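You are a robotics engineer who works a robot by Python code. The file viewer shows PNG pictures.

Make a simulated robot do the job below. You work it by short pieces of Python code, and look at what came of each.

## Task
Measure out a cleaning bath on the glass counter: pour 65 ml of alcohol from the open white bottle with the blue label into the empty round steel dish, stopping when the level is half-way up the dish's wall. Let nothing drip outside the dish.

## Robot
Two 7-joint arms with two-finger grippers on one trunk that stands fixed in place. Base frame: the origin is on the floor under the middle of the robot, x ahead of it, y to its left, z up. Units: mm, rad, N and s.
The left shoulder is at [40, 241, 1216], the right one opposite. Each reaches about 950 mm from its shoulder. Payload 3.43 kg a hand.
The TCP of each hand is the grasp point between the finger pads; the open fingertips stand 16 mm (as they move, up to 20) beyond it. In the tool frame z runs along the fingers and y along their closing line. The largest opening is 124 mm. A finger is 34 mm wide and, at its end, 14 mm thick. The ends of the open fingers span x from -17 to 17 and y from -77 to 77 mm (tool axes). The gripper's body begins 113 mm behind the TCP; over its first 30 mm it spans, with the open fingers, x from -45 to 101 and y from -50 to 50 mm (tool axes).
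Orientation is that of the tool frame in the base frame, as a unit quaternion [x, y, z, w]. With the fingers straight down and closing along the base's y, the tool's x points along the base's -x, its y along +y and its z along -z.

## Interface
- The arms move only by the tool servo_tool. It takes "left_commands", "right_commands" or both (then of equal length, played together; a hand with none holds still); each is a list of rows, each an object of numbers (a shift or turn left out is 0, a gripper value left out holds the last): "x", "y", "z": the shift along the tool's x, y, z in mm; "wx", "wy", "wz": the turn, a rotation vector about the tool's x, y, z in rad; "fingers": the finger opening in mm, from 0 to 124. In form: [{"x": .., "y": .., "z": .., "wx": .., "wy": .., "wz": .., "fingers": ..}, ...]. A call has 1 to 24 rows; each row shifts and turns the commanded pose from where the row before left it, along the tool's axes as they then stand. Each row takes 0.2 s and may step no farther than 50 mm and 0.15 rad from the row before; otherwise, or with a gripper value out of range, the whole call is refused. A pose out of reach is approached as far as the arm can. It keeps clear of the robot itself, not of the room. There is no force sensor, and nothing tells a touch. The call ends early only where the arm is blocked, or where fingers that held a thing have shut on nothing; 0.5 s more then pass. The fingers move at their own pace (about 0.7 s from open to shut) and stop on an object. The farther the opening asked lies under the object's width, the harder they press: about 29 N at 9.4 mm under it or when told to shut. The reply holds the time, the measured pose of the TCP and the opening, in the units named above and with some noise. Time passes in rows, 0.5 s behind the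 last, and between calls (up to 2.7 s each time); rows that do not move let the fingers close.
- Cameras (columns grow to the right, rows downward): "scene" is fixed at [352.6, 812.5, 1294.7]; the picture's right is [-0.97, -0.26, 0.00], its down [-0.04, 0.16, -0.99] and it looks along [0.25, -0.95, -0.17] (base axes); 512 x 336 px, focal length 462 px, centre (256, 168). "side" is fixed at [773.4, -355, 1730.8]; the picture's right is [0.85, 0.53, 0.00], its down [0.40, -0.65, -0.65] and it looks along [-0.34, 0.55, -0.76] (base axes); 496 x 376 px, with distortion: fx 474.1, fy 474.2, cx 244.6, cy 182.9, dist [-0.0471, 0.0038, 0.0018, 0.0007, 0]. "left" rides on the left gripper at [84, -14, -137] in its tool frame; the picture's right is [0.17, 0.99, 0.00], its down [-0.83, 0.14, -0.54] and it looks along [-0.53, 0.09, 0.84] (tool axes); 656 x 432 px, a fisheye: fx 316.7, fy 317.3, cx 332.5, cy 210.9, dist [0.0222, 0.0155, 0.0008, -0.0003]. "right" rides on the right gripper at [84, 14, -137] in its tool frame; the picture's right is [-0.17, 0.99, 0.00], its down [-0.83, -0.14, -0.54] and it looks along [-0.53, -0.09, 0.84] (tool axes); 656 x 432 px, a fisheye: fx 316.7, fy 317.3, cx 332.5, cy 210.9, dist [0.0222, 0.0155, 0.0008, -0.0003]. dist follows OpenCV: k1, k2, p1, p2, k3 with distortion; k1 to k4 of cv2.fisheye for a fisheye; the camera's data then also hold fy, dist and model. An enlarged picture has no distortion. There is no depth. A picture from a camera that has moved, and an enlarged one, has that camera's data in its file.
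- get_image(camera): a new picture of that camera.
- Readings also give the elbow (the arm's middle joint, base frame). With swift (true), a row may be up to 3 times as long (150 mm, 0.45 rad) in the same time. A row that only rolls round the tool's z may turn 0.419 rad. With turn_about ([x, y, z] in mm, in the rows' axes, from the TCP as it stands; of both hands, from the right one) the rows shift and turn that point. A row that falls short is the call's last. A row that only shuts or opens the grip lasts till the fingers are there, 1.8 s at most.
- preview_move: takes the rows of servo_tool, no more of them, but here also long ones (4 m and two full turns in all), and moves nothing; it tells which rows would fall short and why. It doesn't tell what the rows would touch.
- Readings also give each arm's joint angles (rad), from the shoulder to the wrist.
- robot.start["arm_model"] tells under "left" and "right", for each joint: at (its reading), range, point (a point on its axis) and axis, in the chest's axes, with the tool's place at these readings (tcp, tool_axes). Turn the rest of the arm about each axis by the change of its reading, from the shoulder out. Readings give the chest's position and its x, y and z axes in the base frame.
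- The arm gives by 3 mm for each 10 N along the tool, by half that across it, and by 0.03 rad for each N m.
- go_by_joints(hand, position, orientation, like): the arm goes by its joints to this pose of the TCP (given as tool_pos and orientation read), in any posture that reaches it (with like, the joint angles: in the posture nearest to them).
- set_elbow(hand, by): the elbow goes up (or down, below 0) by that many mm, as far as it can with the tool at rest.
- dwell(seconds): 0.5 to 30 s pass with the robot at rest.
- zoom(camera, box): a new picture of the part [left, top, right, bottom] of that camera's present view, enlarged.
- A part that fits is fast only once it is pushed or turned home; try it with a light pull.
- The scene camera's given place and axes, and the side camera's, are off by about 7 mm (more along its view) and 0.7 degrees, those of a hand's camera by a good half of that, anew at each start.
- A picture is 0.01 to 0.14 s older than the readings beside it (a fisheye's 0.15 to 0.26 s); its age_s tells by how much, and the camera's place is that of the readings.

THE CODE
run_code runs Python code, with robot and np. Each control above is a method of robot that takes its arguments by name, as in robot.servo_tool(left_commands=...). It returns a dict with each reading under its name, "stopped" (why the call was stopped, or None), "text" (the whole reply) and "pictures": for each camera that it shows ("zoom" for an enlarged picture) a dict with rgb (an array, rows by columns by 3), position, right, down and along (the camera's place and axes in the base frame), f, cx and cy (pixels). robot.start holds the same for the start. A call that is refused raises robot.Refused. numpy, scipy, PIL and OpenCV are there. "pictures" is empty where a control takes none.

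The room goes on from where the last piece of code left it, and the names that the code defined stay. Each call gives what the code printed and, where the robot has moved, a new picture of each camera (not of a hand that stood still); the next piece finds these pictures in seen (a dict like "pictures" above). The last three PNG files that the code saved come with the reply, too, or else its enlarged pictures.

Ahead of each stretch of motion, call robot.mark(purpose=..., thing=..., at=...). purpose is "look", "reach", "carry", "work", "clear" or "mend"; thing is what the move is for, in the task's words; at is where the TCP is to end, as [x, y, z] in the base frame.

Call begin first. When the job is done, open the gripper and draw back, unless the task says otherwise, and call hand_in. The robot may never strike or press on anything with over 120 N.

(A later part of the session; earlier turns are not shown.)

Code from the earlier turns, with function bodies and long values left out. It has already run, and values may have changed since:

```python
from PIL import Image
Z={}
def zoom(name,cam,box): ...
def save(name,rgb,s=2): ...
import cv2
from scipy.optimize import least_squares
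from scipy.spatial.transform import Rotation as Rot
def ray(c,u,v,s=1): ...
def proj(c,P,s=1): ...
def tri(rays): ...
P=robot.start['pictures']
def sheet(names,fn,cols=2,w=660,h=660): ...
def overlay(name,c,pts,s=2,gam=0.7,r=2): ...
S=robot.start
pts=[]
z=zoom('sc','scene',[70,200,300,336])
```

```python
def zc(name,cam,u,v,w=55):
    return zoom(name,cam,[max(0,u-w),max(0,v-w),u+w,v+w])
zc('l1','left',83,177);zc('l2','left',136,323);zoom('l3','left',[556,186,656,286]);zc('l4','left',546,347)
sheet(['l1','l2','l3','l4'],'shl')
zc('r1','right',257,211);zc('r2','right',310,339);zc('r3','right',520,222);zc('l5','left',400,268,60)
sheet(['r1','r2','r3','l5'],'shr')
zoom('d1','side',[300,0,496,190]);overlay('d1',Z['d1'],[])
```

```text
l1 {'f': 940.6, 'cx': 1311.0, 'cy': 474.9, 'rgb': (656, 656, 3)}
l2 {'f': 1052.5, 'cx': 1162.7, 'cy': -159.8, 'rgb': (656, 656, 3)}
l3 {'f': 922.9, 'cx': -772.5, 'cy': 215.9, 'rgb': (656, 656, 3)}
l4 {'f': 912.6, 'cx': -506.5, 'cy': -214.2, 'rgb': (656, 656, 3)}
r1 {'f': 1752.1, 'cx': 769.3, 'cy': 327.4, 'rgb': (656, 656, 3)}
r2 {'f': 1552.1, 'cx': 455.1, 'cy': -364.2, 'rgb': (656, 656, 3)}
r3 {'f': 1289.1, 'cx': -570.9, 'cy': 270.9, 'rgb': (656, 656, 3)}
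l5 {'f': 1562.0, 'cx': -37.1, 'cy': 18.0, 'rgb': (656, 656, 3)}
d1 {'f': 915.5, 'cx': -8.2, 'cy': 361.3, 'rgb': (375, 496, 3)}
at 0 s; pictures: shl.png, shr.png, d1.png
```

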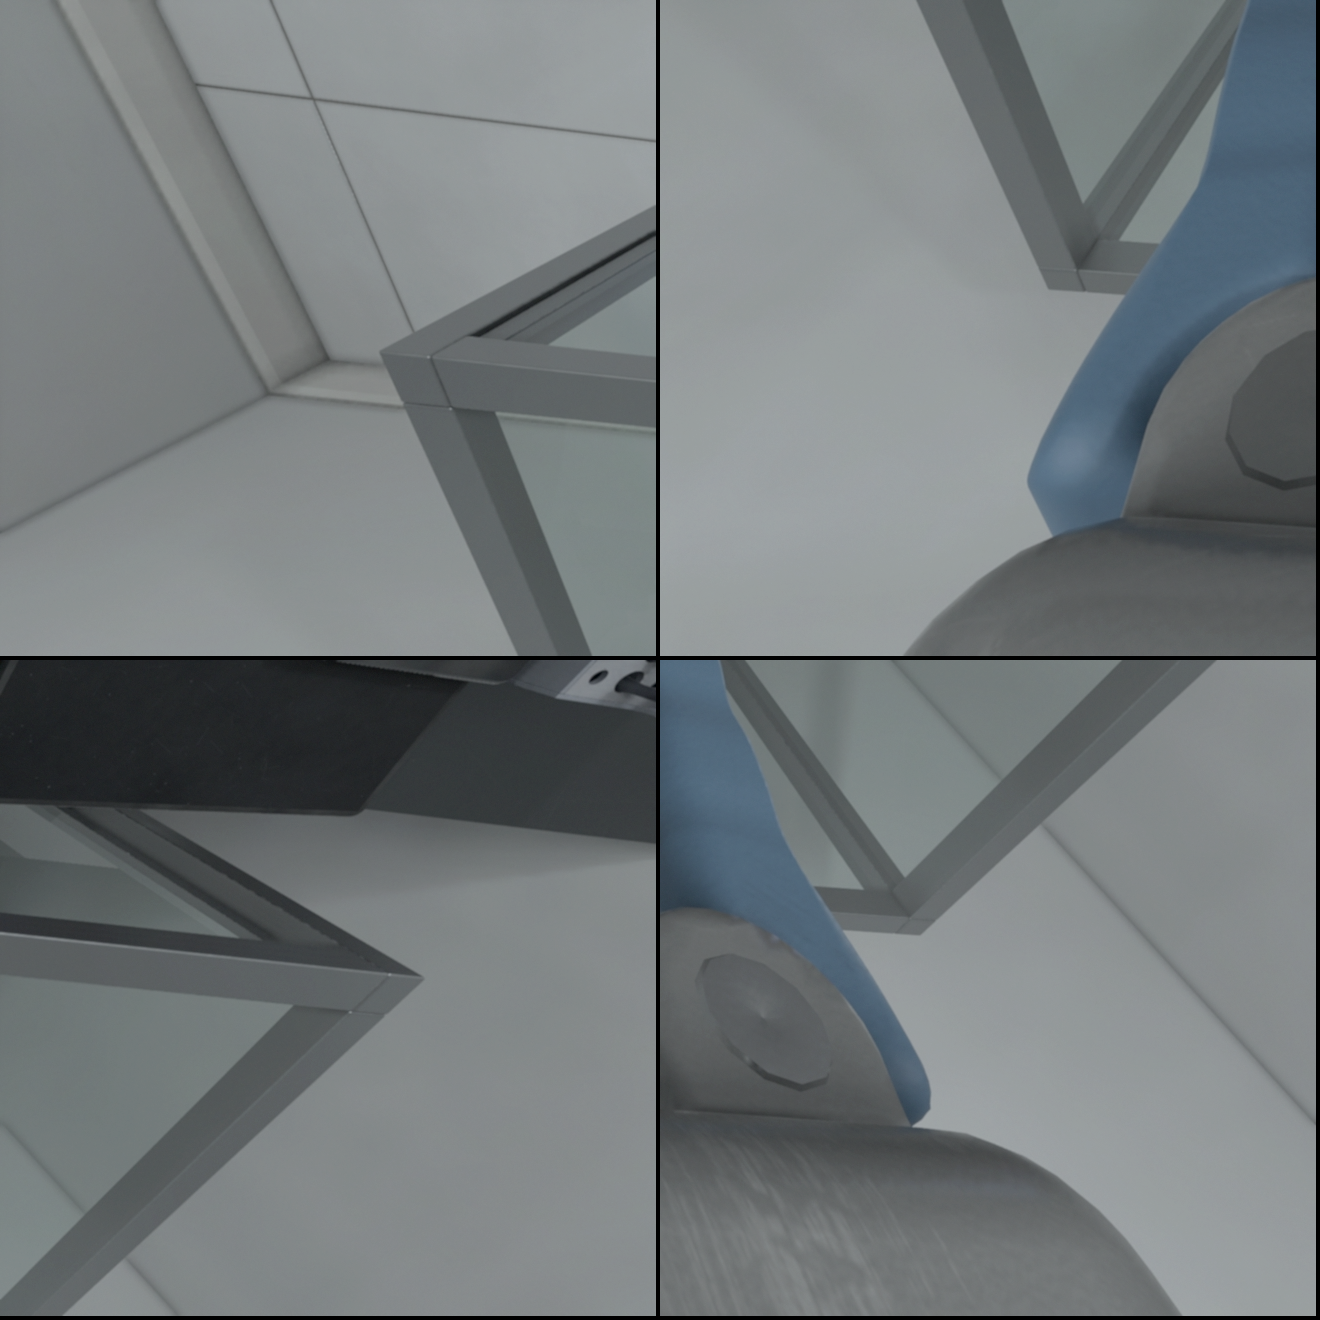

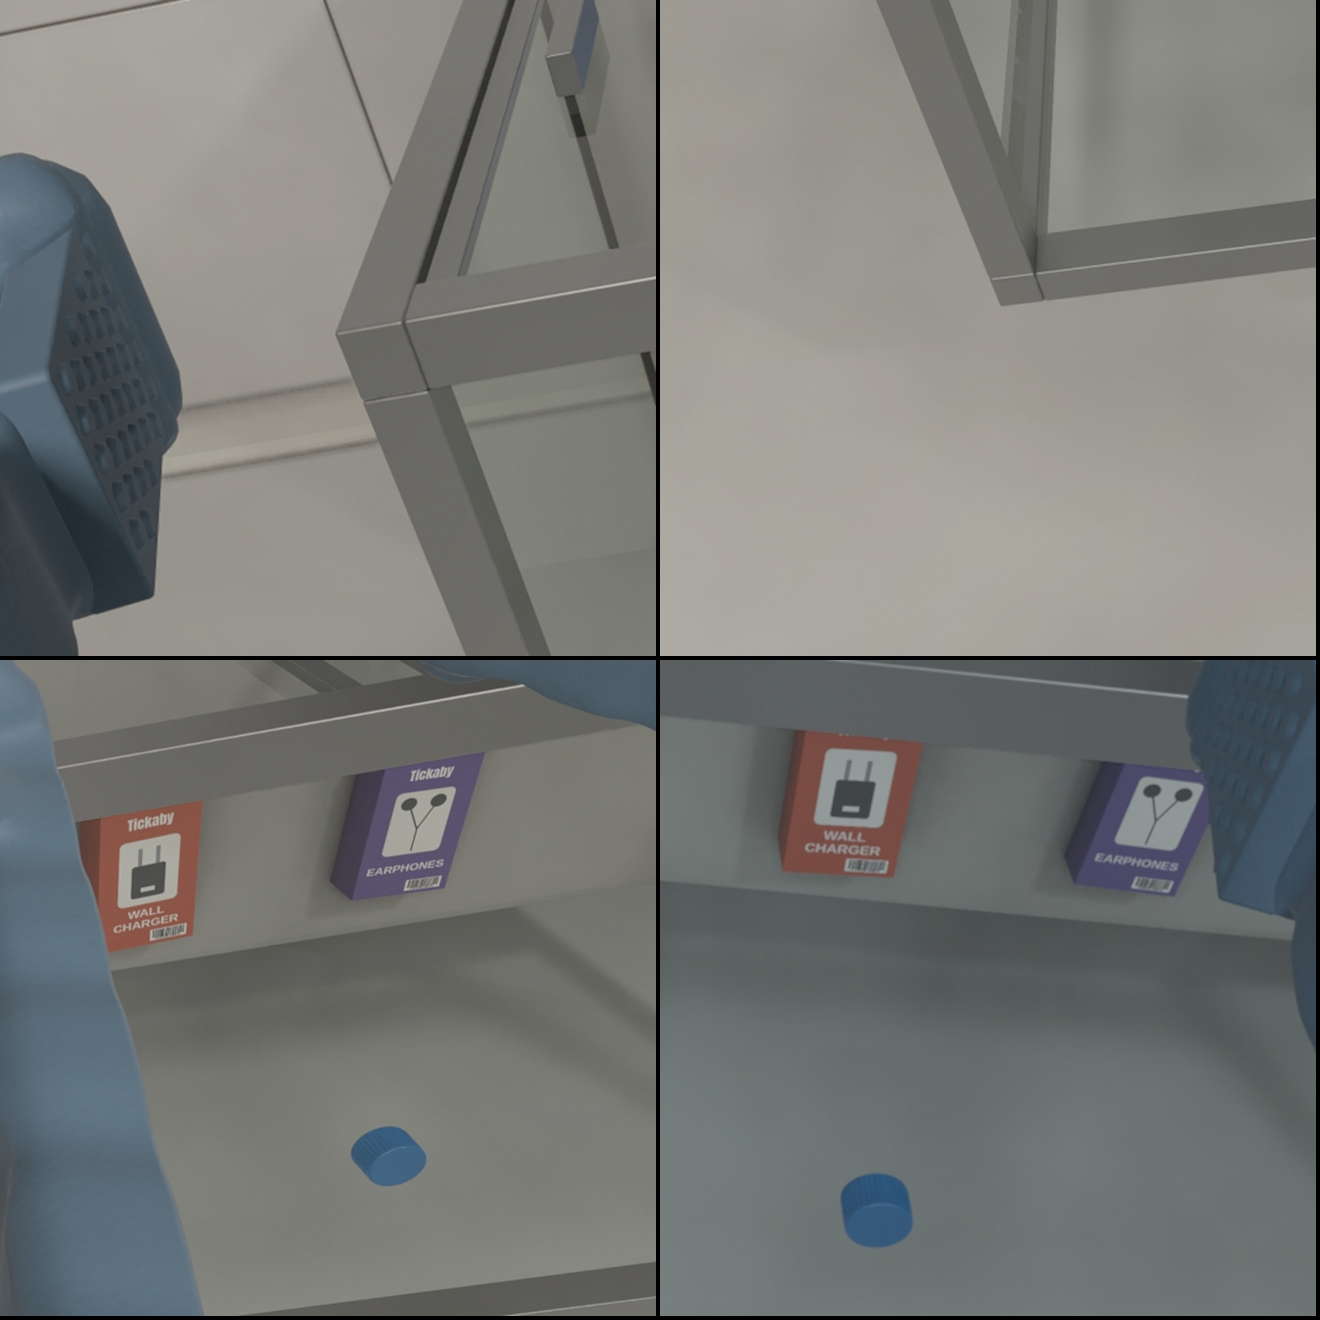

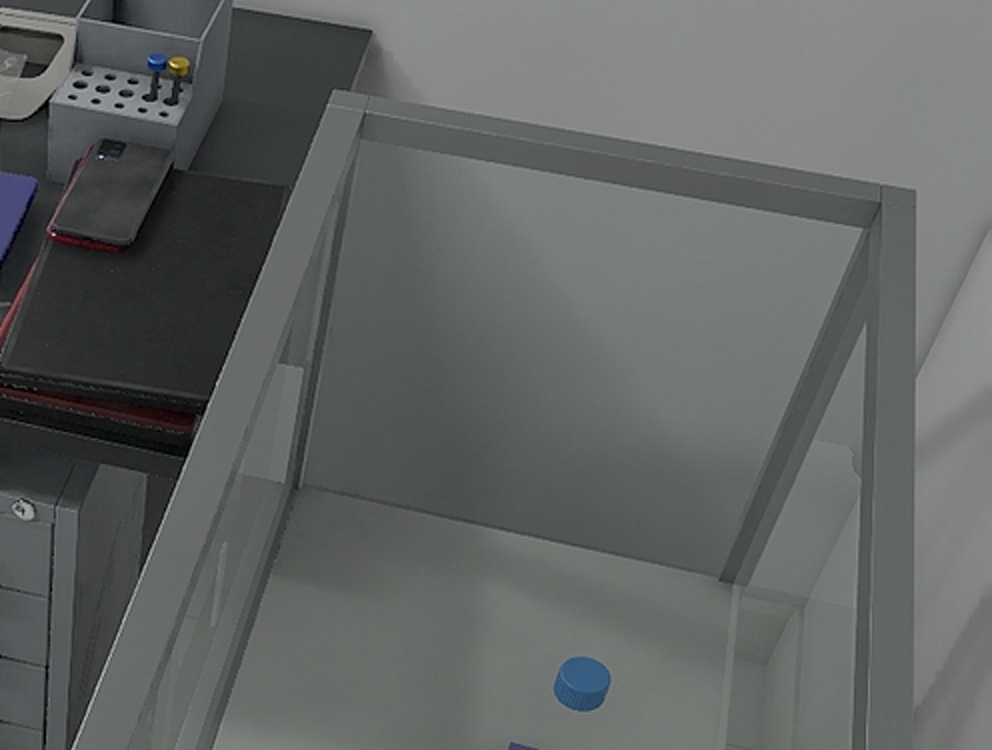

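```python
CAM={'s':'scene','d':'side','l':'left','r':'right'}
def pose(r,h): return np.array(r[h+'_tool_pos'],float),Rot.from_quat(r[h+'_orientation']).as_matrix()
for k in Z:
    Z[k]['cam']=CAM[k[0]]
def corr(c,dx,cam=None):
    # correction in camera's own axes
    A=np.stack([c['right'],c['down'],c['along']],1)
    U,_,Vt=np.linalg.svd(A);A=U@Vt
    B=A@Rot.from_rotvec(dx[3:]).as_matrix()
    o=dict(c);o['position']=np.array(c['position'])+A@dx[:3];o['right'],o['down'],o['along']=B.T
    return o
par=dict(z0=945,cx=573,cy=-235,yaw=0.22,W=450,L=1200,xd=673,yd=55,Rr=40,H=32,Rb=36,Rf=35.5,xb=736,yb=207,R=27,h1=13,h2=82,h3=68,rn=11.5,Hb=135,dz=0)
free=dict(cap=[695,419,960],redp=[600,500,600],redm=[600,440,600],purp=[560,680,600],purm=[560,620,600])
pobs=[('NR','l1',382,353,1),('NR','r1',337,334,1),('NR','sc',917,212,2),('FR','l2',389,289,1),('FR','r2',342,305,1),('FR','sc',107,203,2),
('NL','l3',423,317,1),('NL','d1',333,90,2),('FL','l4',260,274,1),('FL','d1',916,190,2),
('cap','r3',397,505,1),('cap','l5',219,565,1),('cap','d1',584,675,2),('redp','r3',192,276,1),('redp','l5',234,217,1),('redp','db',764,517,2),
('redm','l5',124,211,1),('redm','db',753,738,2),('purp','r3',445,229,1),('purp','l5',514,236,1),('purp','db',812,11,2),('purm','r3',353,238,1),('purm','l5',417,225,1),('purm','db',783,186,2),
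('mouth','sb',466,56,2),('mouth','db',596,123,2),('mouth','lb',654,985,2)]
pl,Rl=pose(S,'left');pr,Rr_=pose(S,'right')
kobs=[(pl+Rl@[0,69.5,16],'sf',638,627,2,1.),(pl+Rl@[0,-69.5,16],'sf',432,553,2,1.),(pr+Rr_@[0,-69.5,16],'sf',290,212,2,1.),
(pl+Rl@[0,-69.5,9],'df',671,336,2,1.5),(pl+Rl@[0,69.5,9],'df',829,138,2,1.5),(pr+Rr_@[0,-69.5,9],'df',114,650,2,1.5),(pr+Rr_@[0,69.5,9],'df',400,347,2,1.5)]
cobs=[('rim','sd',[(254,238),(300,183),(400,145),(480,132),(550,129),(640,136),(720,159),(784,211),(700,285),(600,311),(480,319),(380,310),(300,286)]),
('base','sd',[(330,486),(400,508),(500,516),(600,506),(700,474)]),
('rim','dd',[(229,315),(245,238),(310,157),(400,114),(475,105),(600,133),(700,205),(760,310),(766,390),(750,462),(600,584),(450,580),(340,527)]),
('floor','dd',[(262,335),(330,265),(450,232),(550,253),(640,312),(700,410)]),
('base','dd',[(330,607),(410,648),(495,661),(590,644)]),
('rim','rd',[(217,600),(260,682),(380,716),(500,677),(573,562),(540,490),(420,451),(300,482)]),
('floor','rd',[(270,590),(360,611),(460,582),(510,530)]),
('base','rd',[(270,412),(385,374),(480,402)]),
('h2','sb',[(380,303),(435,310),(500,304),(560,287)]),
('h3','sb',[(385,367),(440,374),(500,368),(560,351)]),
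('h1','sb',[(400,588),(460,596),(520,588),(580,563)]),
('h2','db',[(380,352),(450,413),(550,437),(630,417)]),
('h3','db',[(365,403),(440,466),(535,487),(610,469)]),
('h1','db',[(320,595),(390,642),(460,654),(530,634)]),
('h2','lb',[(615,762),(685,748),(755,770)]),('h3','lb',[(625,716),(695,702),(760,723)]),('h1','lb',[(655,560),(712,547),(775,566)]),
('lip','sb',[(415,63),(470,42),(516,50),(460,70)]),('lip','db',[(526,105),(590,69),(666,135),(600,178)]),
]
sil=[('sb',358,300),('sb',372,555),('sb',596,265),('sb',608,520),('db',290,470),('db',355,290),('db',650,430),('db',590,560),('lb',610,680),('lb',797,680),('rd',865,845)]
def circles(p):
    z=p['z0']+p['dz']
    return dict(rim=(p['xd'],p['yd'],z+p['H'],p['Rr']),base=(p['xd'],p['yd'],z,p['Rb']),floor=(p['xd'],p['yd'],z+1,p['Rf']),
      h1=(p['xb'],p['yb'],z+p['h1'],p['R']),h2=(p['xb'],p['yb'],z+p['h2'],p['R']),h3=(p['xb'],p['yb'],z+p['h3'],p['R']),lip=(p['xb'],p['yb'],z+p['Hb'],p['rn']))
def circ(c,n=180):
    t=np.linspace(0,2*np.pi,n,endpoint=False)
    return np.stack([c[0]+c[3]*np.cos(t),c[1]+c[3]*np.sin(t),c[2]+0*t],1)
def curve_res(uv,pts):
    out=[]
    for q in pts:
        i=np.argmin(((uv-q)**2).sum(1));t=uv[(i+1)%len(uv)]-uv[i-1];t/=np.linalg.norm(t)
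        d=q-uv[i];out.append(t[0]*d[1]-t[1]*d[0])
    return np.array(out)
cams=['scene','side','left','right']
extra={}  # per-view pose noise
def unpack(x):
    p=dict(zip(par,x[:len(par)]));i=len(par)
    f={}
    for k in free: f[k]=x[i:i+3];i+=3
    d={}
    for k in cams+list(extra): d[k]=x[i:i+6]*[1,1,1,1e-3,1e-3,1e-3];i+=6
    return p,f,d
def resid(x,verbose=False):
    p,f,d=unpack(x);C={}
    def cam(k):
        if k not in C:
            dd=d[Z[k]['cam']]+(d[Z[k]['view']] if Z[k].get('view') in extra else 0)
            C[k]=corr(Z[k],dd)
        return C[k]
    ex=np.array([np.cos(p['yaw']),np.sin(p['yaw']),0]);ey=np.array([-ex[1],ex[0],0]);o=np.array([p['cx'],p['cy'],p['z0']])
    f=dict(f,NR=o,FR=o+ex*p['W'],NL=o+ey*p['L'],FL=o+ex*p['W']+ey*p['L'],mouth=np.array([p['xb'],p['yb'],p['z0']+p['dz']+p['Hb']]))
    r=[]
    for n,k,u,v,s in pobs:
        e=(proj(cam(k),f[n])[0]-np.array([u,v])/s)/1.0;r+=list(e)
        if verbose:print(n,k,e)
    for P_,k,u,v,s,sg in kobs:
        c=cam(k);e=(proj(c,P_)[0]-np.array([u,v])/s)*((P_-c['position'])@c['along'])/c['f']/sg;r+=list(e)
        if verbose:print('finger',k,e)
    cs=circles(p)
    for n,k,pts in cobs:
        e=curve_res(proj(cam(k),circ(cs[n])),np.array(pts)/2)/1.2;r+=list(e)
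        if verbose:print(n,k,e)
    for k,u,v in sil:
        o_,d_=ray(cam(k),u,v,2);n=np.cross(d_,[0,0,1]);n/=np.linalg.norm(n)
        e=(abs((np.array([p['xb'],p['yb'],0])-o_)@n)-p['R'])/0.4;r.append(e)
        if verbose:print('sil',k,round(e,2))
    for k in cams:
        sg=np.array([4,4,7,.007,.007,.007])*(1 if k in('scene','side') else .55)
        r+=list(d[k]/sg)
    for k in extra: r+=list(d[k]/np.array([.4,.4,.4,.0012,.0012,.0012]))
    r.append(p['dz']/1.0)
    return np.array(r)
def solve(verbose=False):
    global PAR,DC
    x0=np.concatenate([list(par.values())]+[free[k] for k in free]+[np.zeros(6*(4+len(extra)))]).astype(float)
    so=least_squares(resid,x0,x_scale='jac')
    so=least_squares(resid,so.x,x_scale='jac',loss='soft_l1',f_scale=1.5)
    PAR,f,DC=unpack(so.x)
    sd=np.sqrt(np.diag(np.linalg.inv(so.jac.T@so.jac)))
    resid(so.x,verbose)
    print({k:(round(v,2),round(s,2)) for (k,v),s in zip(((k,float(v)) for k,v in PAR.items()),map(float,sd))});print(f);print(DC);print(so.cost)
solve(True)
```

```text
NR l1 [-0.572  0.054]
NR r1 [ 0.181 -0.065]
NR sc [ 0.087 -0.18 ]
FR l2 [ 0.924 -0.154]
FR r2 [-0.024  0.581]
FR sc [ 0.66  -0.741]
NL l3 [0.077 0.191]
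NL d1 [0.42  0.125]
FL l4 [-0.079 -0.095]
FL d1 [-0.345  0.177]
cap r3 [0.374 0.076]
cap l5 [-0.356 -0.315]
cap d1 [ 0.426 -0.185]
redp r3 [ 0.401 -1.201]
redp l5 [-0.485  0.557]
redp db [0.119 0.076]
redm l5 [0.342 0.441]
redm db [-0.304  0.333]
purp r3 [-0.322 -0.902]
purp l5 [0.357 1.408]
purp db [-0.224  0.296]
purm r3 [-0.122  1.076]
purm l5 [-0.137 -1.611]
purm db [ 0.273 -0.543]
mouth sb [0.287 0.041]
mouth db [-0.43   0.315]
mouth lb [-0.378  1.165]
finger sf [-0.791 -0.783]
finger sf [-0.263 -0.905]
finger sf [0.789 1.194]
finger df [ 0.034 -1.012]
finger df [ 0.113 -0.274]
finger df [0.556 0.483]
finger df [-0.221  1.   ]
rim sd [-0.726 -0.966  0.079  0.286  0.087 -0.432 -2.005  0.271  0.19   0.337 -0.153 -0.509 -0.865]
base sd [-0.185 -0.063  0.004 -0.102 -0.401]
rim dd [-0.443  0.385  0.25   0.229  0.402  0.557  0.527  0.418 -0.61   0.639  1.238 -0.435 -0.767]
floor dd [-0.04  -0.162  0.051 -0.465 -0.225  0.25 ]
base dd [ 0.751  0.062 -0.531  0.164]
rim rd [ 0.472  0.549  0.158 -1.228 -0.498  0.664 -0.257 -0.326]
floor rd [-0.075  0.164  0.7    0.232]
base rd [ 0.217  0.311 -0.396]
h2 sb [ 0.415 -0.023 -0.559 -0.8  ]
h3 sb [ 0.698  0.301 -0.336 -0.53 ]
h1 sb [ 0.306  0.118 -0.21  -0.934]
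h2 db [ 1.658  1.075 -0.221 -0.831]
h3 db [ 0.62   0.39  -0.081  0.436]
h1 db [ 0.791  0.743 -0.098 -1.541]
h2 lb [-0.54  -0.075  0.334]
h3 lb [-1.068 -0.526 -0.128]
h1 lb [ 0.263  0.136 -0.284]
lip sb [ 0.449  0.244 -0.201 -0.072]
lip db [-0.275  0.313  0.008 -0.197]
sil sb -0.49
sil sb -0.02
sil sb -0.21
sil sb 0.28
sil db -0.09
sil db -0.42
sil db 0.68
sil db 0.24
sil lb 0.55
sil lb -0.1
sil rd -1.91
{'z0': (946.53, 2.11), 'cx': (578.57, 1.71), 'cy': (-239.2, 1.86), 'yaw': (0.22, 0.0), 'W': (441.34, 2.32), 'L': (1207.3, 6.34), 'xd': (671.54, 1.79), 'yd': (59.19, 1.32), 'Rr': (40.23, 0.21), 'H': (32.19, 0.35), 'Rb': (36.14, 0.35), 'Rf': (35.87, 0.29), 'xb': (735.84, 2.07), 'yb': (207.19, 1.72), 'R': (27.5, 0.18), 'h1': (11.9, 0.46), 'h2': (82.3, 0.61), 'h3': (66.93, 0.56), 'rn': (11.56, 0.21), 'Hb': (134.75, 0.78), 'dz': (3.17, 0.82)}
{'cap': array([696.604, 417.32 , 962.487]), 'redp': array([797.001, 533.493, 585.269]), 'redm': array([816.923, 463.287, 585.026]), 'purp': array([751.004, 720.706, 581.974]), 'purm': array([764.704, 655.062, 578.527])}
{'scene': array([-1.508,  7.278,  9.19 , -0.001,  0.003, -0.003]), 'side': array([-1.227, -0.496,  8.023,  0.004,  0.005,  0.005]), 'left': array([-3.354,  3.447, -2.25 , -0.012,  0.003,  0.005]), 'right': array([ 1.141,  1.628, -3.795, -0.002, -0.   , -0.005])}
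40.69511981476133
at 0 s; pictures: none, as the robot has not moved
```

```python
_res0=resid
def resid(x,verbose=False):
    r=_res0(x,verbose); r[-1]=(r[-1]-5)/4; return r
solve()
def CC(k): return corr(Z[k],DC[Z[k]['cam']]+(DC[Z[k]['view']] if Z[k].get('view') in extra else 0))
zt=PAR['z0']+PAR['dz'];B=np.array([PAR['xb'],PAR['yb'],zt]);print('glass',zt)
z=zoom('sb2','scene',[75,218,161,274]);z['cam']='scene';overlay('sb2',z,[],s=3)
z=zoom('sb3','scene',[75,266,161,322]);z['cam']='scene';overlay('sb3',z,[],s=3)
z=zoom('lb2','left',[240,290,320,370]);z['cam']='left';overlay('lb2',z,[],s=2)
```

```text
{'z0': (945.21, 2.13), 'cx': (579.03, 1.74), 'cy': (-239.9, 1.88), 'yaw': (0.22, 0.0), 'W': (442.31, 2.34), 'L': (1210.32, 6.4), 'xd': (671.61, 1.79), 'yd': (59.18, 1.33), 'Rr': (40.25, 0.21), 'H': (32.1, 0.35), 'Rb': (36.26, 0.35), 'Rf': (35.83, 0.29), 'xb': (736.03, 2.08), 'yb': (207.21, 1.74), 'R': (27.52, 0.18), 'h1': (11.77, 0.46), 'h2': (82.24, 0.61), 'h3': (66.86, 0.56), 'rn': (11.57, 0.21), 'Hb': (134.74, 0.79), 'dz': (4.18, 0.83)}
{'cap': array([696.874, 417.585, 962.008]), 'redp': array([797.615, 534.103, 584.032]), 'redm': array([817.506, 463.766, 583.873]), 'purp': array([751.71 , 721.73 , 580.556]), 'purm': array([765.378, 655.934, 577.162])}
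{'scene': array([-1.083,  6.916,  8.847, -0.001,  0.002, -0.003]), 'side': array([-1.736, -0.478,  7.881,  0.004,  0.005,  0.005]), 'left': array([-3.35 ,  3.249, -2.128, -0.012,  0.003,  0.006]), 'right': array([ 1.243,  1.555, -4.315, -0.002, -0.001, -0.005])}
37.04592983147614
glass 949.391255987151
sb2 {'f': 2748.0, 'cx': 1077.6, 'cy': -296.4, 'rgb': (336, 512, 3)}
sb3 {'f': 2748.0, 'cx': 1077.6, 'cy': -582.1, 'rgb': (336, 512, 3)}
lb2 {'f': 2146.6, 'cx': 721.0, 'cy': -545.9, 'rgb': (656, 656, 3)}
at 0 s; pictures: sb2.png, sb3.png, lb2.png
```

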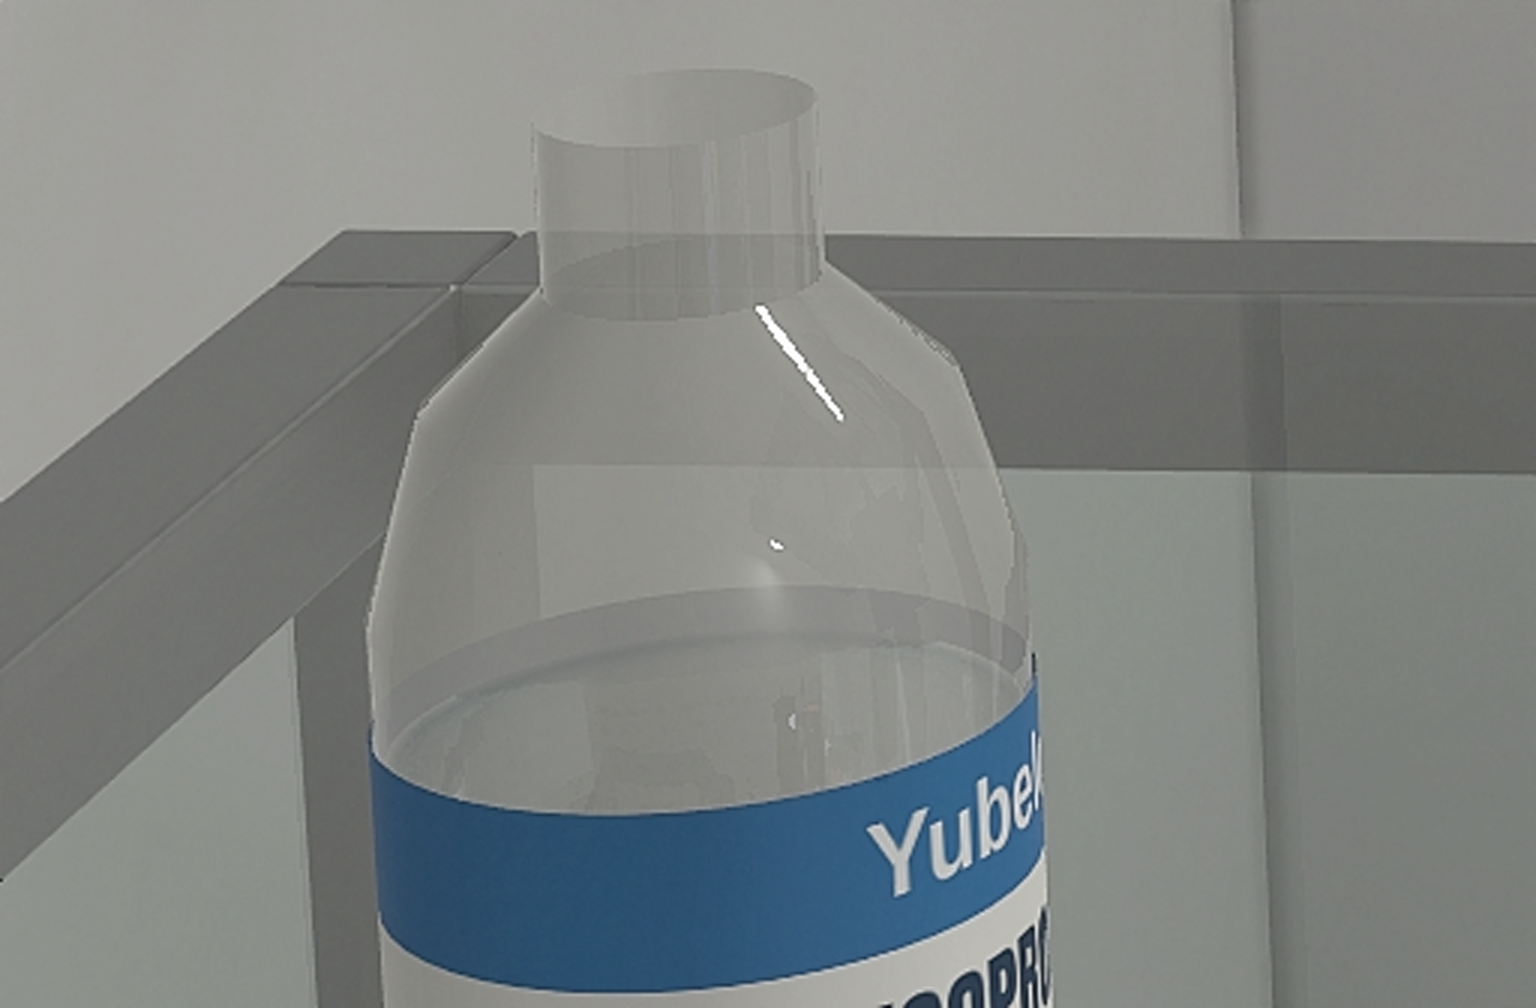

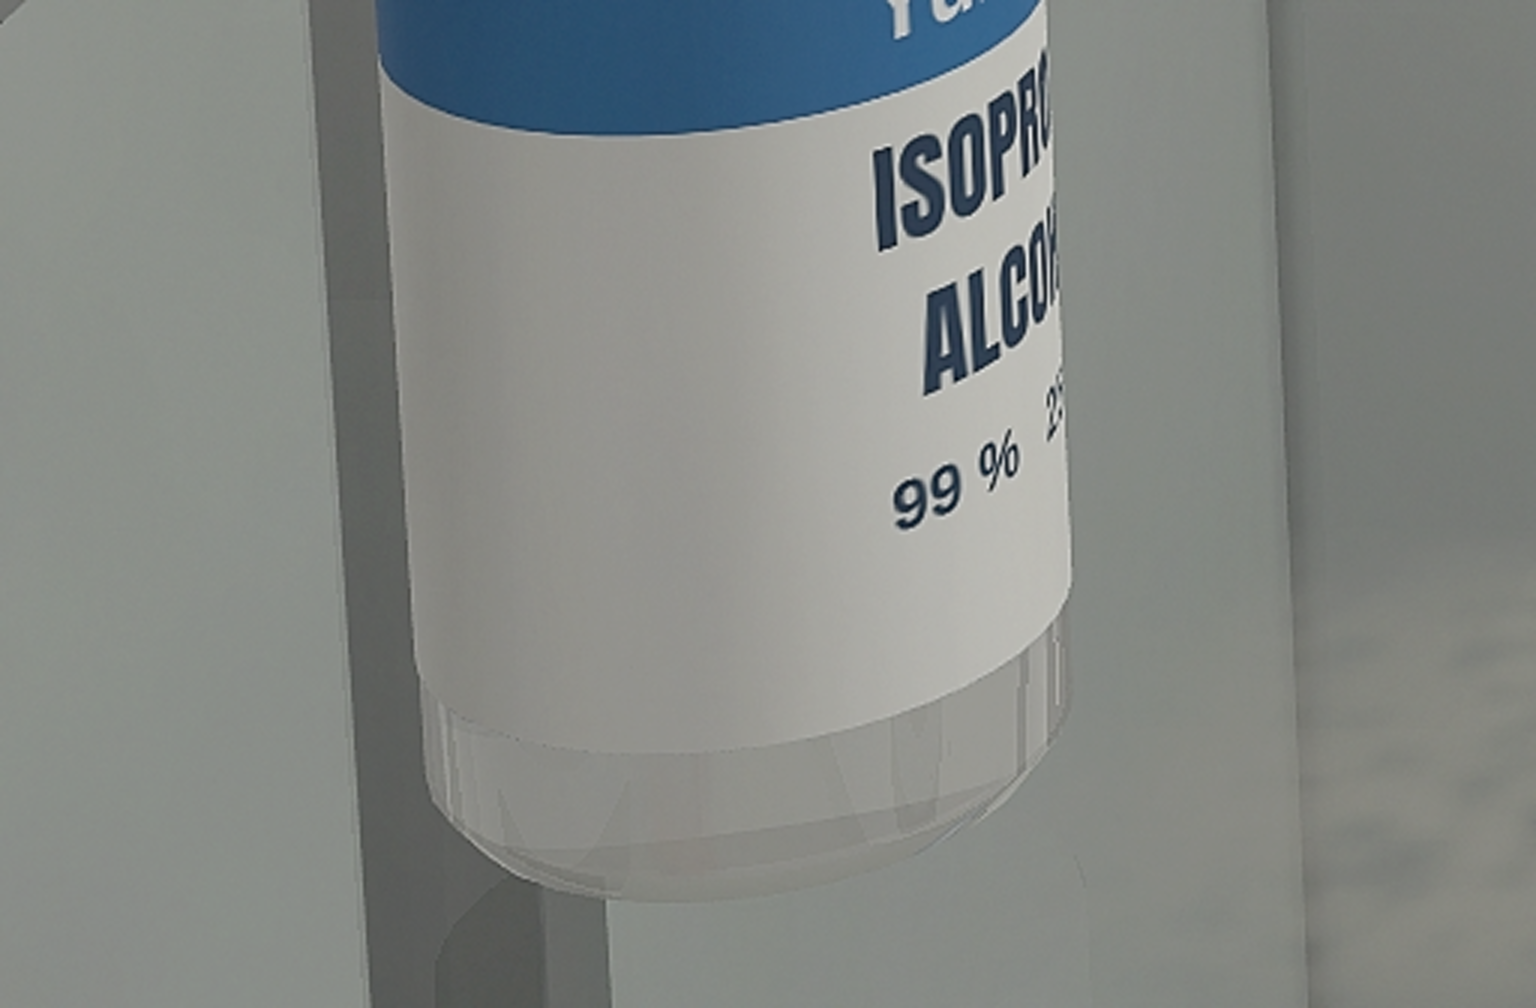

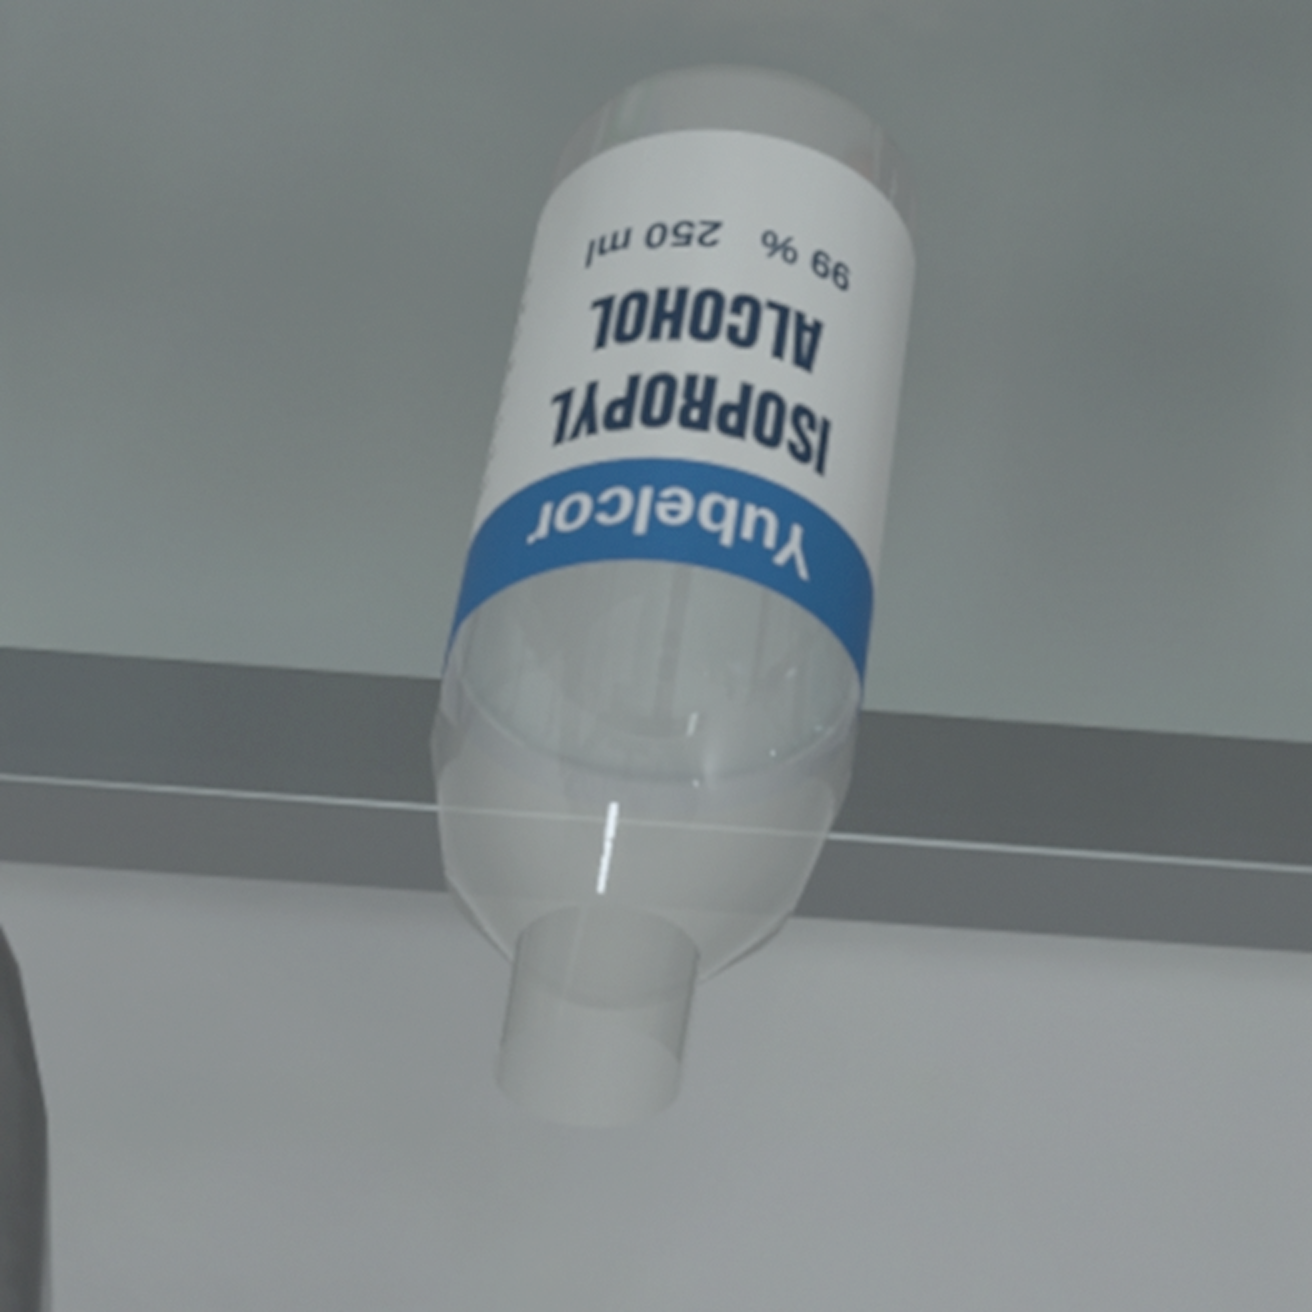

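```python
def rh(k,u,v,s):
    o,d=ray(CC(k),u,v,s)
    t=((B-o)[:2]@d[:2])/(d[:2]@d[:2]);q=o+t*d
    return round(float(np.linalg.norm((q-B)[:2])),2),round(float(q[2]-B[2]),2)
for uv in[(532,122),(818,92),(541,295),(824,262),(416,415),(958,365),(366,620),(1027,548)]: print(uv,rh('sb2',*uv,3))
for uv in[(428,785),(1072,700)]: print(uv,rh('sb3',*uv,3))
def hit_cyl(k,u,v,s,C,r,far=True):
    o,d=ray(CC(k),u,v,s);a=d[:2]@d[:2];b=(o-C)[:2]@d[:2];c=(o-C)[:2]@(o-C)[:2]-r*r
    t=(-b+(1 if far else -1)*np.sqrt(b*b-a*c))/a
    return (o+t*d-C)[2]
print('label far top',hit_cyl('sb2',760,587,3,B,27.5),'liquid',[hit_cyl('sb2',u,v,3,B,26.5) for u,v in[(760,632),(560,660),(900,638)]])
print('liquid side',[hit_cyl('db',u,v,2,B,26.5) for u,v in[(490,197),(420,207),(620,248)]])
print('neck base near',hit_cyl('sb2',660,320,3,B,11.5,False),'bottom',[hit_cyl('sb3',690,902,3,B,r,False) for r in(23,25,26,27.2)])
def mkvol(w=0.8):
    hs=np.array([1,4,93,111,120,134.8]);rs=np.array([25,27.2,27.2,22,11.6,11.6])-w
    h=np.linspace(hs[0],hs[-1],2000);r=np.interp(h,hs,rs);dh=h[1]-h[0]
    def V(th,head=0):
        th=np.radians(th)
        # liquid where u*sin + h*cos <= lip level
        lev=-rs[-1]*np.sin(th)+hs[-1]*np.cos(th)+head
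        u=np.clip((lev-h*np.cos(th))/np.sin(th)/r,-1,1)
        return float((r*r*(np.pi/2+np.arcsin(u)+u*np.sqrt(1-u*u))).sum()*dh/1000)
    return V,lambda L:float((np.pi*r*r)[h<L].sum()*dh/1000)
for w in(0.3,0.8,1.5):
    V,V0=mkvol(w);print(w,'full',V0(135),'now',V0(78),[(t,round(V(t))) for t in range(62,92,2)])
V,V0=mkvol(.8)
def Vd(L,r0=35.8,r1=40.1,H=31.1):
    r=r0+(r1-r0)*L/H;return np.pi*L*(r0*r0+r0*r+r*r)/3000
print([(L,round(Vd(L),1)) for L in(13,14,15,15.5,16,17,31.1)])
```

```text
(532, 122) (11.7, 134.52)
(818, 92) (11.53, 135.11)
(541, 295) (11.73, 119.33)
(824, 262) (11.35, 120.06)
(416, 415) (22.25, 109.94)
(958, 365) (21.99, 110.0)
(366, 620) (27.16, 92.45)
(1027, 548) (27.05, 93.11)
(428, 785) (26.95, -0.21)
(1072, 700) (27.12, -0.29)
label far top 82.23475708088881 liquid [np.float64(78.39514140422898), np.float64(78.54165761581226), np.float64(78.45317687683155)]
liquid side [np.float64(78.77066006659561), np.float64(80.34115700432994), np.float64(78.51185963945727)]
neck base near 119.66565187204992 bottom [np.float64(-3.8058611879357613), np.float64(-2.7817173943169564), np.float64(-2.271544964503846), np.float64(-1.6607376311303597)]
0.3 full 256.0858195597347 now 174.58052650876675 [(62, 228), (64, 224), (66, 219), (68, 212), (70, 205), (72, 196), (74, 184), (76, 170), (78, 155), (80, 139), (82, 122), (84, 106), (86, 89), (88, 74), (90, 58)]
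0.8 full 246.05666999883087 now 168.1410365056174 [(62, 221), (64, 217), (66, 212), (68, 206), (70, 199), (72, 191), (74, 180), (76, 167), (78, 152), (80, 136), (82, 120), (84, 104), (86, 88), (88, 73), (90, 58)]
1.5 full 232.3691271283449 now 159.3290553804639 [(62, 211), (64, 208), (66, 203), (68, 198), (70, 192), (72, 184), (74, 175), (76, 163), (78, 148), (80, 133), (82, 118), (84, 102), (86, 87), (88, 71), (90, 57)]
[(13, 55.0), (14, 59.5), (15, 64.0), (15.5, 66.2), (16, 68.5), (17, 73.0), (31.1, 140.9)]
at 0 s; pictures: none, as the robot has not moved
```

```python
AM=S['arm_model']['left'];CH=np.array(S['chest position'])
def fk(q):
    R=np.eye(3);t=np.zeros(3);pts=[];axs=[]
    for i in range(7):
        a=np.array(AM['axis'][i]);a/=np.linalg.norm(a);p=np.array(AM['point'][i])
        pts.append(R@p+t+CH);axs.append(R@a)
        Ri=Rot.from_rotvec(a*(q[i]-AM['at'][i])).as_matrix()
        t=R@(p-Ri@p)+t;R=R@Ri
    return R@np.array(AM['tcp'])+t+CH,R@Rot.from_matrix(np.array(AM['tool_axes']).T).as_matrix(),np.array(pts),np.array(axs)
def ik_path(q,path):
    q=np.array(q,float);out=[]
    for p,R in path:
        for it in range(30):
            p0,R0,pts,axs=fk(q)
            e=np.r_[(p-p0)/300,Rot.from_matrix(R@R0.T).as_rotvec()]
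            if np.linalg.norm(e)<1e-5:break
            J=np.r_[np.cross(axs,p0-pts).T/300,axs.T]
            q=q+J.T@np.linalg.solve(J@J.T+1e-4*np.eye(6),e)
        out.append(q.copy())
    return np.array(out)
def Rgrasp(yaw,pitch):
    y,p=np.radians([yaw,pitch])
    z=np.array([np.cos(y)*np.cos(p),np.sin(y)*np.cos(p),-np.sin(p)]);x=np.array([np.cos(y)*np.sin(p),np.sin(y)*np.sin(p),np.cos(p)])
    return np.stack([x,np.cross(z,x),z],1)
def rows_from(p,R,path,fingers=None):
    rows=[]
    for i,(p1,R1) in enumerate(path):
        d=R.T@(p1-p);w=Rot.from_matrix(R.T@R1).as_rotvec()
        r=dict(zip(('x','y','z','wx','wy','wz'),map(float,np.r_[d,w])))
        if fingers is not None and fingers[i] is not None: r['fingers']=float(fingers[i])
        rows.append(r);p,R=p1,R1
    return rows
def rowmax(rows): return max(np.linalg.norm([r['x'],r['y'],r['z']]) for r in rows),max(np.linalg.norm([r['wx'],r['wy'],r['wz']]) for r in rows)
def trap(n,a=3,b=3):
    v=np.ones(n)
    for i in range(a): v[i]=min(v[i],(i+1)/(a+1))
    for i in range(b): v[-1-i]=min(v[-1-i],(i+1)/(b+1))
    return np.cumsum(v)/v.sum()
q0=S['left_joint angles']
for yaw in(10,-5,-20):
    Rg=Rgrasp(yaw,8);G=B+[0,0,66];pre=G-Rg[:,2]*110+[0,0,15]
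    w=Rot.from_matrix(Rg@Rl.T).as_rotvec();a=np.linalg.norm(w)
    for ww in(w,w*(a-2*np.pi)/a):
        path=[(pl+(pre-pl)*s,Rot.from_rotvec(ww*s).as_matrix()@Rl) for s in trap(24,2,2)]
        Q=ik_path(q0,path+[(G,Rg)])
        print(yaw,ww,Q[-2],Q[-1],fk(Q[-1])[2][3])
        print('  min',Q.min(0),'max',Q.max(0))
        print('  ',robot.preview_move(left_commands=rows_from(pl,Rl,path))['text'])
```

```text
10 [-2.021 -0.366  2.364] [ 0.829  0.693 -1.137  2.156 -4.053  1.798  0.774] [ 0.89   0.616 -1.117  1.768 -3.876  1.412  0.987] [ 293.303  428.956 1027.072]
  min [ 0.829  0.616 -1.312  1.768 -4.053  0.921 -2.225] max [ 2.145  1.355 -1.107  2.507 -1.673  2.291  0.987]
   left hand would fall short: row 16, 17, 18, 19, 20, 21, 22, 23, 24 (row 16: joint 4, 5 at its end (1 is at the shoulder); short by 4.0 mm and 0.035 rad; another posture of the arm reaches the last pose)
10 [ 2.034  0.369 -2.379] [ 2.22  -0.145 -2.941  2.156 -3.232  1.687 -3.745] [ 2.052 -0.038 -2.968  1.768 -3.22   1.417 -3.769] [ 378.228  221.023 1356.682]
  min [ 2.052 -0.145 -2.968  1.768 -3.232  1.417 -3.769] max [ 2.361  0.768 -1.357  2.184 -1.695  2.431 -2.322]
   left hand would fall short: row 8, 9, 10, 11, 12, 13, 14, 15, 16, 17, 18, 19, 20, 21 (row 8: joint 7 at its end (1 is at the shoulder); short by 17.0 mm and 0.157 rad; another posture of the arm reaches the last pose)
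-5 [-1.933 -0.093  2.206] [ 0.712  0.933 -0.992  2.208 -3.702  1.226  0.977] [ 0.807  0.734 -1.003  1.801 -3.623  0.964  1.023] [ 260.582  466.086 1026.686]
  min [ 0.712  0.734 -1.315  1.801 -3.702  0.619 -2.232] max [ 2.146  1.411 -0.992  2.38  -1.641  2.294  1.023]
   left hand would fall short: row 20, 21, 22, 23, 24 (row 20: joint 5 at its end (1 is at the shoulder); short by 17.0 mm and 0.122 rad; another posture of the arm reaches the last pose)
-5 [ 2.206  0.107 -2.517] [ 2.219 -0.105 -3.197  2.208 -3.716  1.711 -3.554] [ 2.068 -0.048 -3.151  1.801 -3.59   1.378 -3.486] [ 376.092  223.056 1361.929]
  min [ 2.068 -0.105 -3.197  1.801 -3.716  1.378 -3.554] max [ 2.388  0.769 -1.357  2.344 -1.697  2.42  -2.324]
   left hand would fall short: row 8, 9, 10, 11, 12, 13, 14, 15, 16, 17, 18, 19, 20, 21, 22, 23, 24 (row 8: joint 7 at its end (1 is at the shoulder); short by 8.0 mm and 0.07 rad; another posture of the arm reaches the last pose)
-20 [-1.827  0.151  2.034] [ 0.524  1.064 -0.723  2.112 -3.259  0.614  0.94 ] [ 0.731  0.794 -0.859  1.74  -3.18   0.511  0.815] [ 237.62   484.995 1024.771]
  min [ 0.524  0.794 -1.317  1.74  -3.259  0.308 -2.238] max [ 2.146  1.418 -0.723  2.202 -1.481  2.296  0.94 ]
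   every row is in reach
-20 [ 2.365 -0.196 -2.633] [ 2.172 -0.041 -3.435  2.112 -4.204  1.79  -3.426] [ 2.025 -0.105 -3.38   1.74  -3.976  1.483 -3.212] [ 380.982  209.323 1347.724]
  min [ 2.025 -0.105 -3.435  1.74  -4.204  1.483 -3.426] max [ 2.418  0.769 -1.358  2.46  -1.7    2.412 -2.326]
   left hand would fall short: row 15, 16, 17, 18, 19, 20, 21, 22, 23, 24 (row 15: joint 3, 7 at its end (1 is at the shoulder); short by 20.0 mm and 0.175 rad; another posture of the arm reaches the last pose)
at 0 s; pictures: scene, side
```

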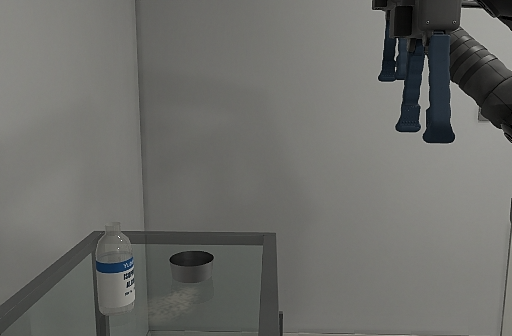

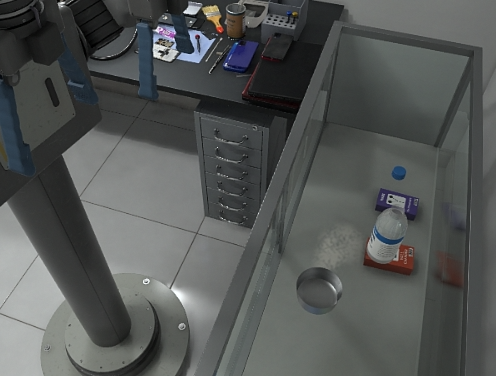

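```python
lo,hi=np.array(AM['range']).T
def ik_e(p,R,ez,q):
    def f(q):
        p0,R0,pts,_=fk(q)
        return np.r_[(p-p0)/300,Rot.from_matrix(R@R0.T).as_rotvec(),(pts[3][2]-ez)/300]
    s=least_squares(f,q);q=(s.x+np.pi)%(2*np.pi)-np.pi
    return q,s.cost
zt=948.5;B=np.array([PAR['xb'],PAR['yb'],zt]);D=np.array([PAR['xd'],PAR['yd'],zt])
HB=135.7;RN=11.6
def pour_pose(Rg,G,Bb,yaw0,pdir,tilt,spin,lip):
    # bottle frame = base frame at the grasp; pdir: heading of the pour; spin lifts the back of the hand
    d=np.array([np.cos(np.radians(pdir)),np.sin(np.radians(pdir)),0]);ax=np.cross([0,0,1],d)
    Rz=Rot.from_euler('z',pdir+90-yaw0-spin,degrees=True).as_matrix()
    Rt=Rot.from_rotvec(ax*np.radians(tilt)).as_matrix()
    base=lip-Rt@(d*RN+[0,0,HB])
    return base+Rt@Rz@(G-Bb),Rt@Rz@Rg
for yaw in(0,-15,-30):
    Rg=Rgrasp(yaw,8);G=B+[0,0,66];pre=G-Rg[:,2]*110+[0,0,15]
    for nm,(p,R) in dict(pre=(pre,Rg),G=(G,Rg),p90=pour_pose(Rg,G,B,yaw,-90,84,20,D+[0,0,62]),p110=pour_pose(Rg,G,B,yaw,-110,84,20,D+[0,0,62]),p125=pour_pose(Rg,G,B,yaw,-125,84,20,D+[0,0,62])).items():
        if nm[0]=='p' and nm!='pre' and yaw!=0: continue
        print(yaw,nm,p,R[:,2])
        for ez in(1040,1120,1200,1280):
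            a,ca=ik_e(p,R,ez,[1.2,.7,-1.3,1.9,-3.3,1.2,.5]);b,cb=ik_e(p,R,ez,[1.2,.7,-1.3,1.9,0,-1.2,-2.5])
            print('   ',ez,a,round(ca,4),b[4:],round(cb,4))
```

```text
0 pre [ 627.096  207.208 1044.809] [ 0.99   0.    -0.139]
    1040 [ 0.772  0.865 -1.07   2.206  2.463  1.428  0.933] 0.0 [ 0.139 -1.428 -1.391] 0.0
    1120 [ 1.166  0.933 -1.537  2.206  2.45   1.518  1.18 ] 0.0 [ 0.195 -1.518 -1.076] 0.0
    1200 [ 1.564  0.882 -2.005  2.206  2.458  1.598  1.421] 0.0 [ 0.266 -1.598 -0.771] 0.0
    1280 [ 1.877  0.722 -2.397  2.206  2.489  1.666  1.686] 0.0 [ 0.354 -1.666 -0.449] 0.0
0 G [ 736.025  207.208 1014.5  ] [ 0.99   0.    -0.139]
    1040 [ 0.888  0.721 -1.122  1.799  2.562  1.132  1.079] 0.0 [ 0.037 -1.132 -1.447] 0.0
    1120 [ 1.231  0.777 -1.586  1.799  2.56   1.22   1.372] 0.0 [ 0.091 -1.22  -1.097] 0.0
    1200 [ 1.569  0.714 -2.045  1.799  2.583  1.296  1.657] 0.0 [ 0.166 -1.296 -0.761] 0.0
    1280 [ 1.846  0.528 -2.469  1.799  2.638  1.359  1.983] 0.0 [ 0.264 -1.359 -0.391] 0.0
0 p90 [ 671.61   129.708 1014.751] [ 0.931  0.103 -0.351]
    1040 [ 0.971  0.551 -1.179  1.964  2.536  1.767 -0.77 ] 0.0 [ 0.489 -1.767 -2.817] 0.0
    1120 [ 1.265  0.605 -1.534  1.964  2.669  1.764 -0.493] 0.0 [ 0.619 -1.764 -2.542] 0.0
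    1200 [ 1.555  0.571 -1.882  1.963  2.812  1.717 -0.207] 0.0 [ 0.72  -1.716 -2.3  ] 0.0
    1280 [ 1.818  0.452 -2.211  1.963  2.967  1.623  0.109] 0.0 [ 0.795 -1.623 -2.063] 0.0
0 p110 [ 695.733  125.455 1014.751] [ 0.91  -0.221 -0.351]
    1040 [ 0.901  0.681 -1.039  1.923  2.987  1.161 -0.818] 0.0 [ 0.479 -1.161  2.957] 0.0
    1120 [ 1.221  0.762 -1.453  1.923  2.984  1.109 -0.471] 0.0 [ 0.444 -1.109 -3.012] 0.0
    1200 [ 1.552  0.739 -1.874  1.923  2.962  1.069 -0.13 ] 0.0 [ 0.397 -1.069 -2.697] 0.0
    1280 [ 1.844  0.614 -2.265  1.923  2.92   1.04   0.237] 0.0 [ 0.337 -1.04  -2.347] 0.0
0 p125 [ 712.064  116.953 1014.751] [ 0.821 -0.449 -0.351]
    1040 [ 0.875  0.706 -0.938  1.797 -2.815  0.801 -1.136] 0.0 [ 0.744 -0.801  2.422] 0.0
    1120 [ 1.199  0.808 -1.39   1.797 -2.925  0.652 -0.666] 0.0 [ 0.553 -0.652  2.81 ] 0.0
    1200 [ 1.55   0.795 -1.862  1.797  3.123  0.571 -0.129] 0.0 [ 0.273 -0.571 -2.98 ] 0.0
    1280 [ 1.856  0.665 -2.302  1.797  2.79   0.584  0.471] 0.0 [-0.052 -0.584 -2.373] 0.0
-15 pre [ 630.807  235.401 1044.809] [ 0.957 -0.256 -0.139]
    1040 [ 0.521  1.002 -0.733  2.159  2.88   0.807  0.926] 0.0 [ 0.16  -0.807 -1.795] 0.0
    1120 [ 0.971  1.139 -1.293  2.159  2.671  0.857  1.328] 0.0 [-0.021 -0.856 -1.365] 0.0
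    1200 [ 1.559  1.121 -1.988  2.158  2.499  0.958  1.665] 0.0 [-0.134 -0.958 -0.969] 0.0
    1280 [ 1.969  0.949 -2.515  2.158  2.363  1.107  1.962] 0.0 [-0.179 -1.107 -0.581] 0.0
-15 G [ 736.025  207.208 1014.5  ] [ 0.957 -0.256 -0.139]
    1040 [ 0.81   0.81  -0.995  1.769  2.858  0.66   1.043] 0.0 [ 0.056 -0.66  -1.76 ] 0.0
    1120 [ 1.182  0.891 -1.512  1.769  2.639  0.732  1.512] 0.0 [-0.123 -0.732 -1.252] 0.0
    1200 [ 1.568  0.838 -2.042  1.769  2.488  0.853  1.892] 0.0 [-0.206 -0.853 -0.803] 0.0
    1280 [ 1.87   0.645 -2.517  1.769  2.395  1.022  2.242] 0.0 [-0.199 -1.022 -0.354] 0.0
-30 pre [ 641.689  261.673 1044.809] [ 0.858 -0.495 -0.139]
    1040 [ 0.397  1.03  -0.488  1.973 -2.386  0.357  0.162] 0.0 [ 0.938 -0.357 -2.8  ] 0.0
    1120 [ 0.805  1.215 -1.051  1.973  3.03   0.214  1.288] 0.0 [-0.002 -0.214 -1.749] 0.0
    1200 [ 1.547  1.235 -1.941  1.973  2.175  0.373  2.242] 0.0 [-0.777 -0.373 -0.713] 0.0
    1280 [ 2.047  1.056 -2.605  1.973  1.915  0.658  2.555] 0.0 [-0.887 -0.658 -0.249] 0.0
-30 G [ 736.025  207.208 1014.5  ] [ 0.858 -0.495 -0.139]
    1040 [ 0.77   0.838 -0.879  1.648 -2.521  0.262  0.324] 0.0 [ 0.754 -0.262 -2.688] 0.0
    1120 [ 1.148  0.943 -1.44   1.648  2.566  0.225  1.8  ] 0.0 [-0.46  -0.225 -1.23 ] 0.0
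    1200 [ 1.568  0.899 -2.039  1.647  2.052  0.46   2.458] 0.0 [-0.855 -0.46  -0.452] 0.0
    1280 [ 1.885  0.696 -2.576  1.647  1.936  0.784  2.723] 0.0 [-0.797 -0.784 -0.011] 0.0
at 0 s; pictures: none, as the robot has not moved
```

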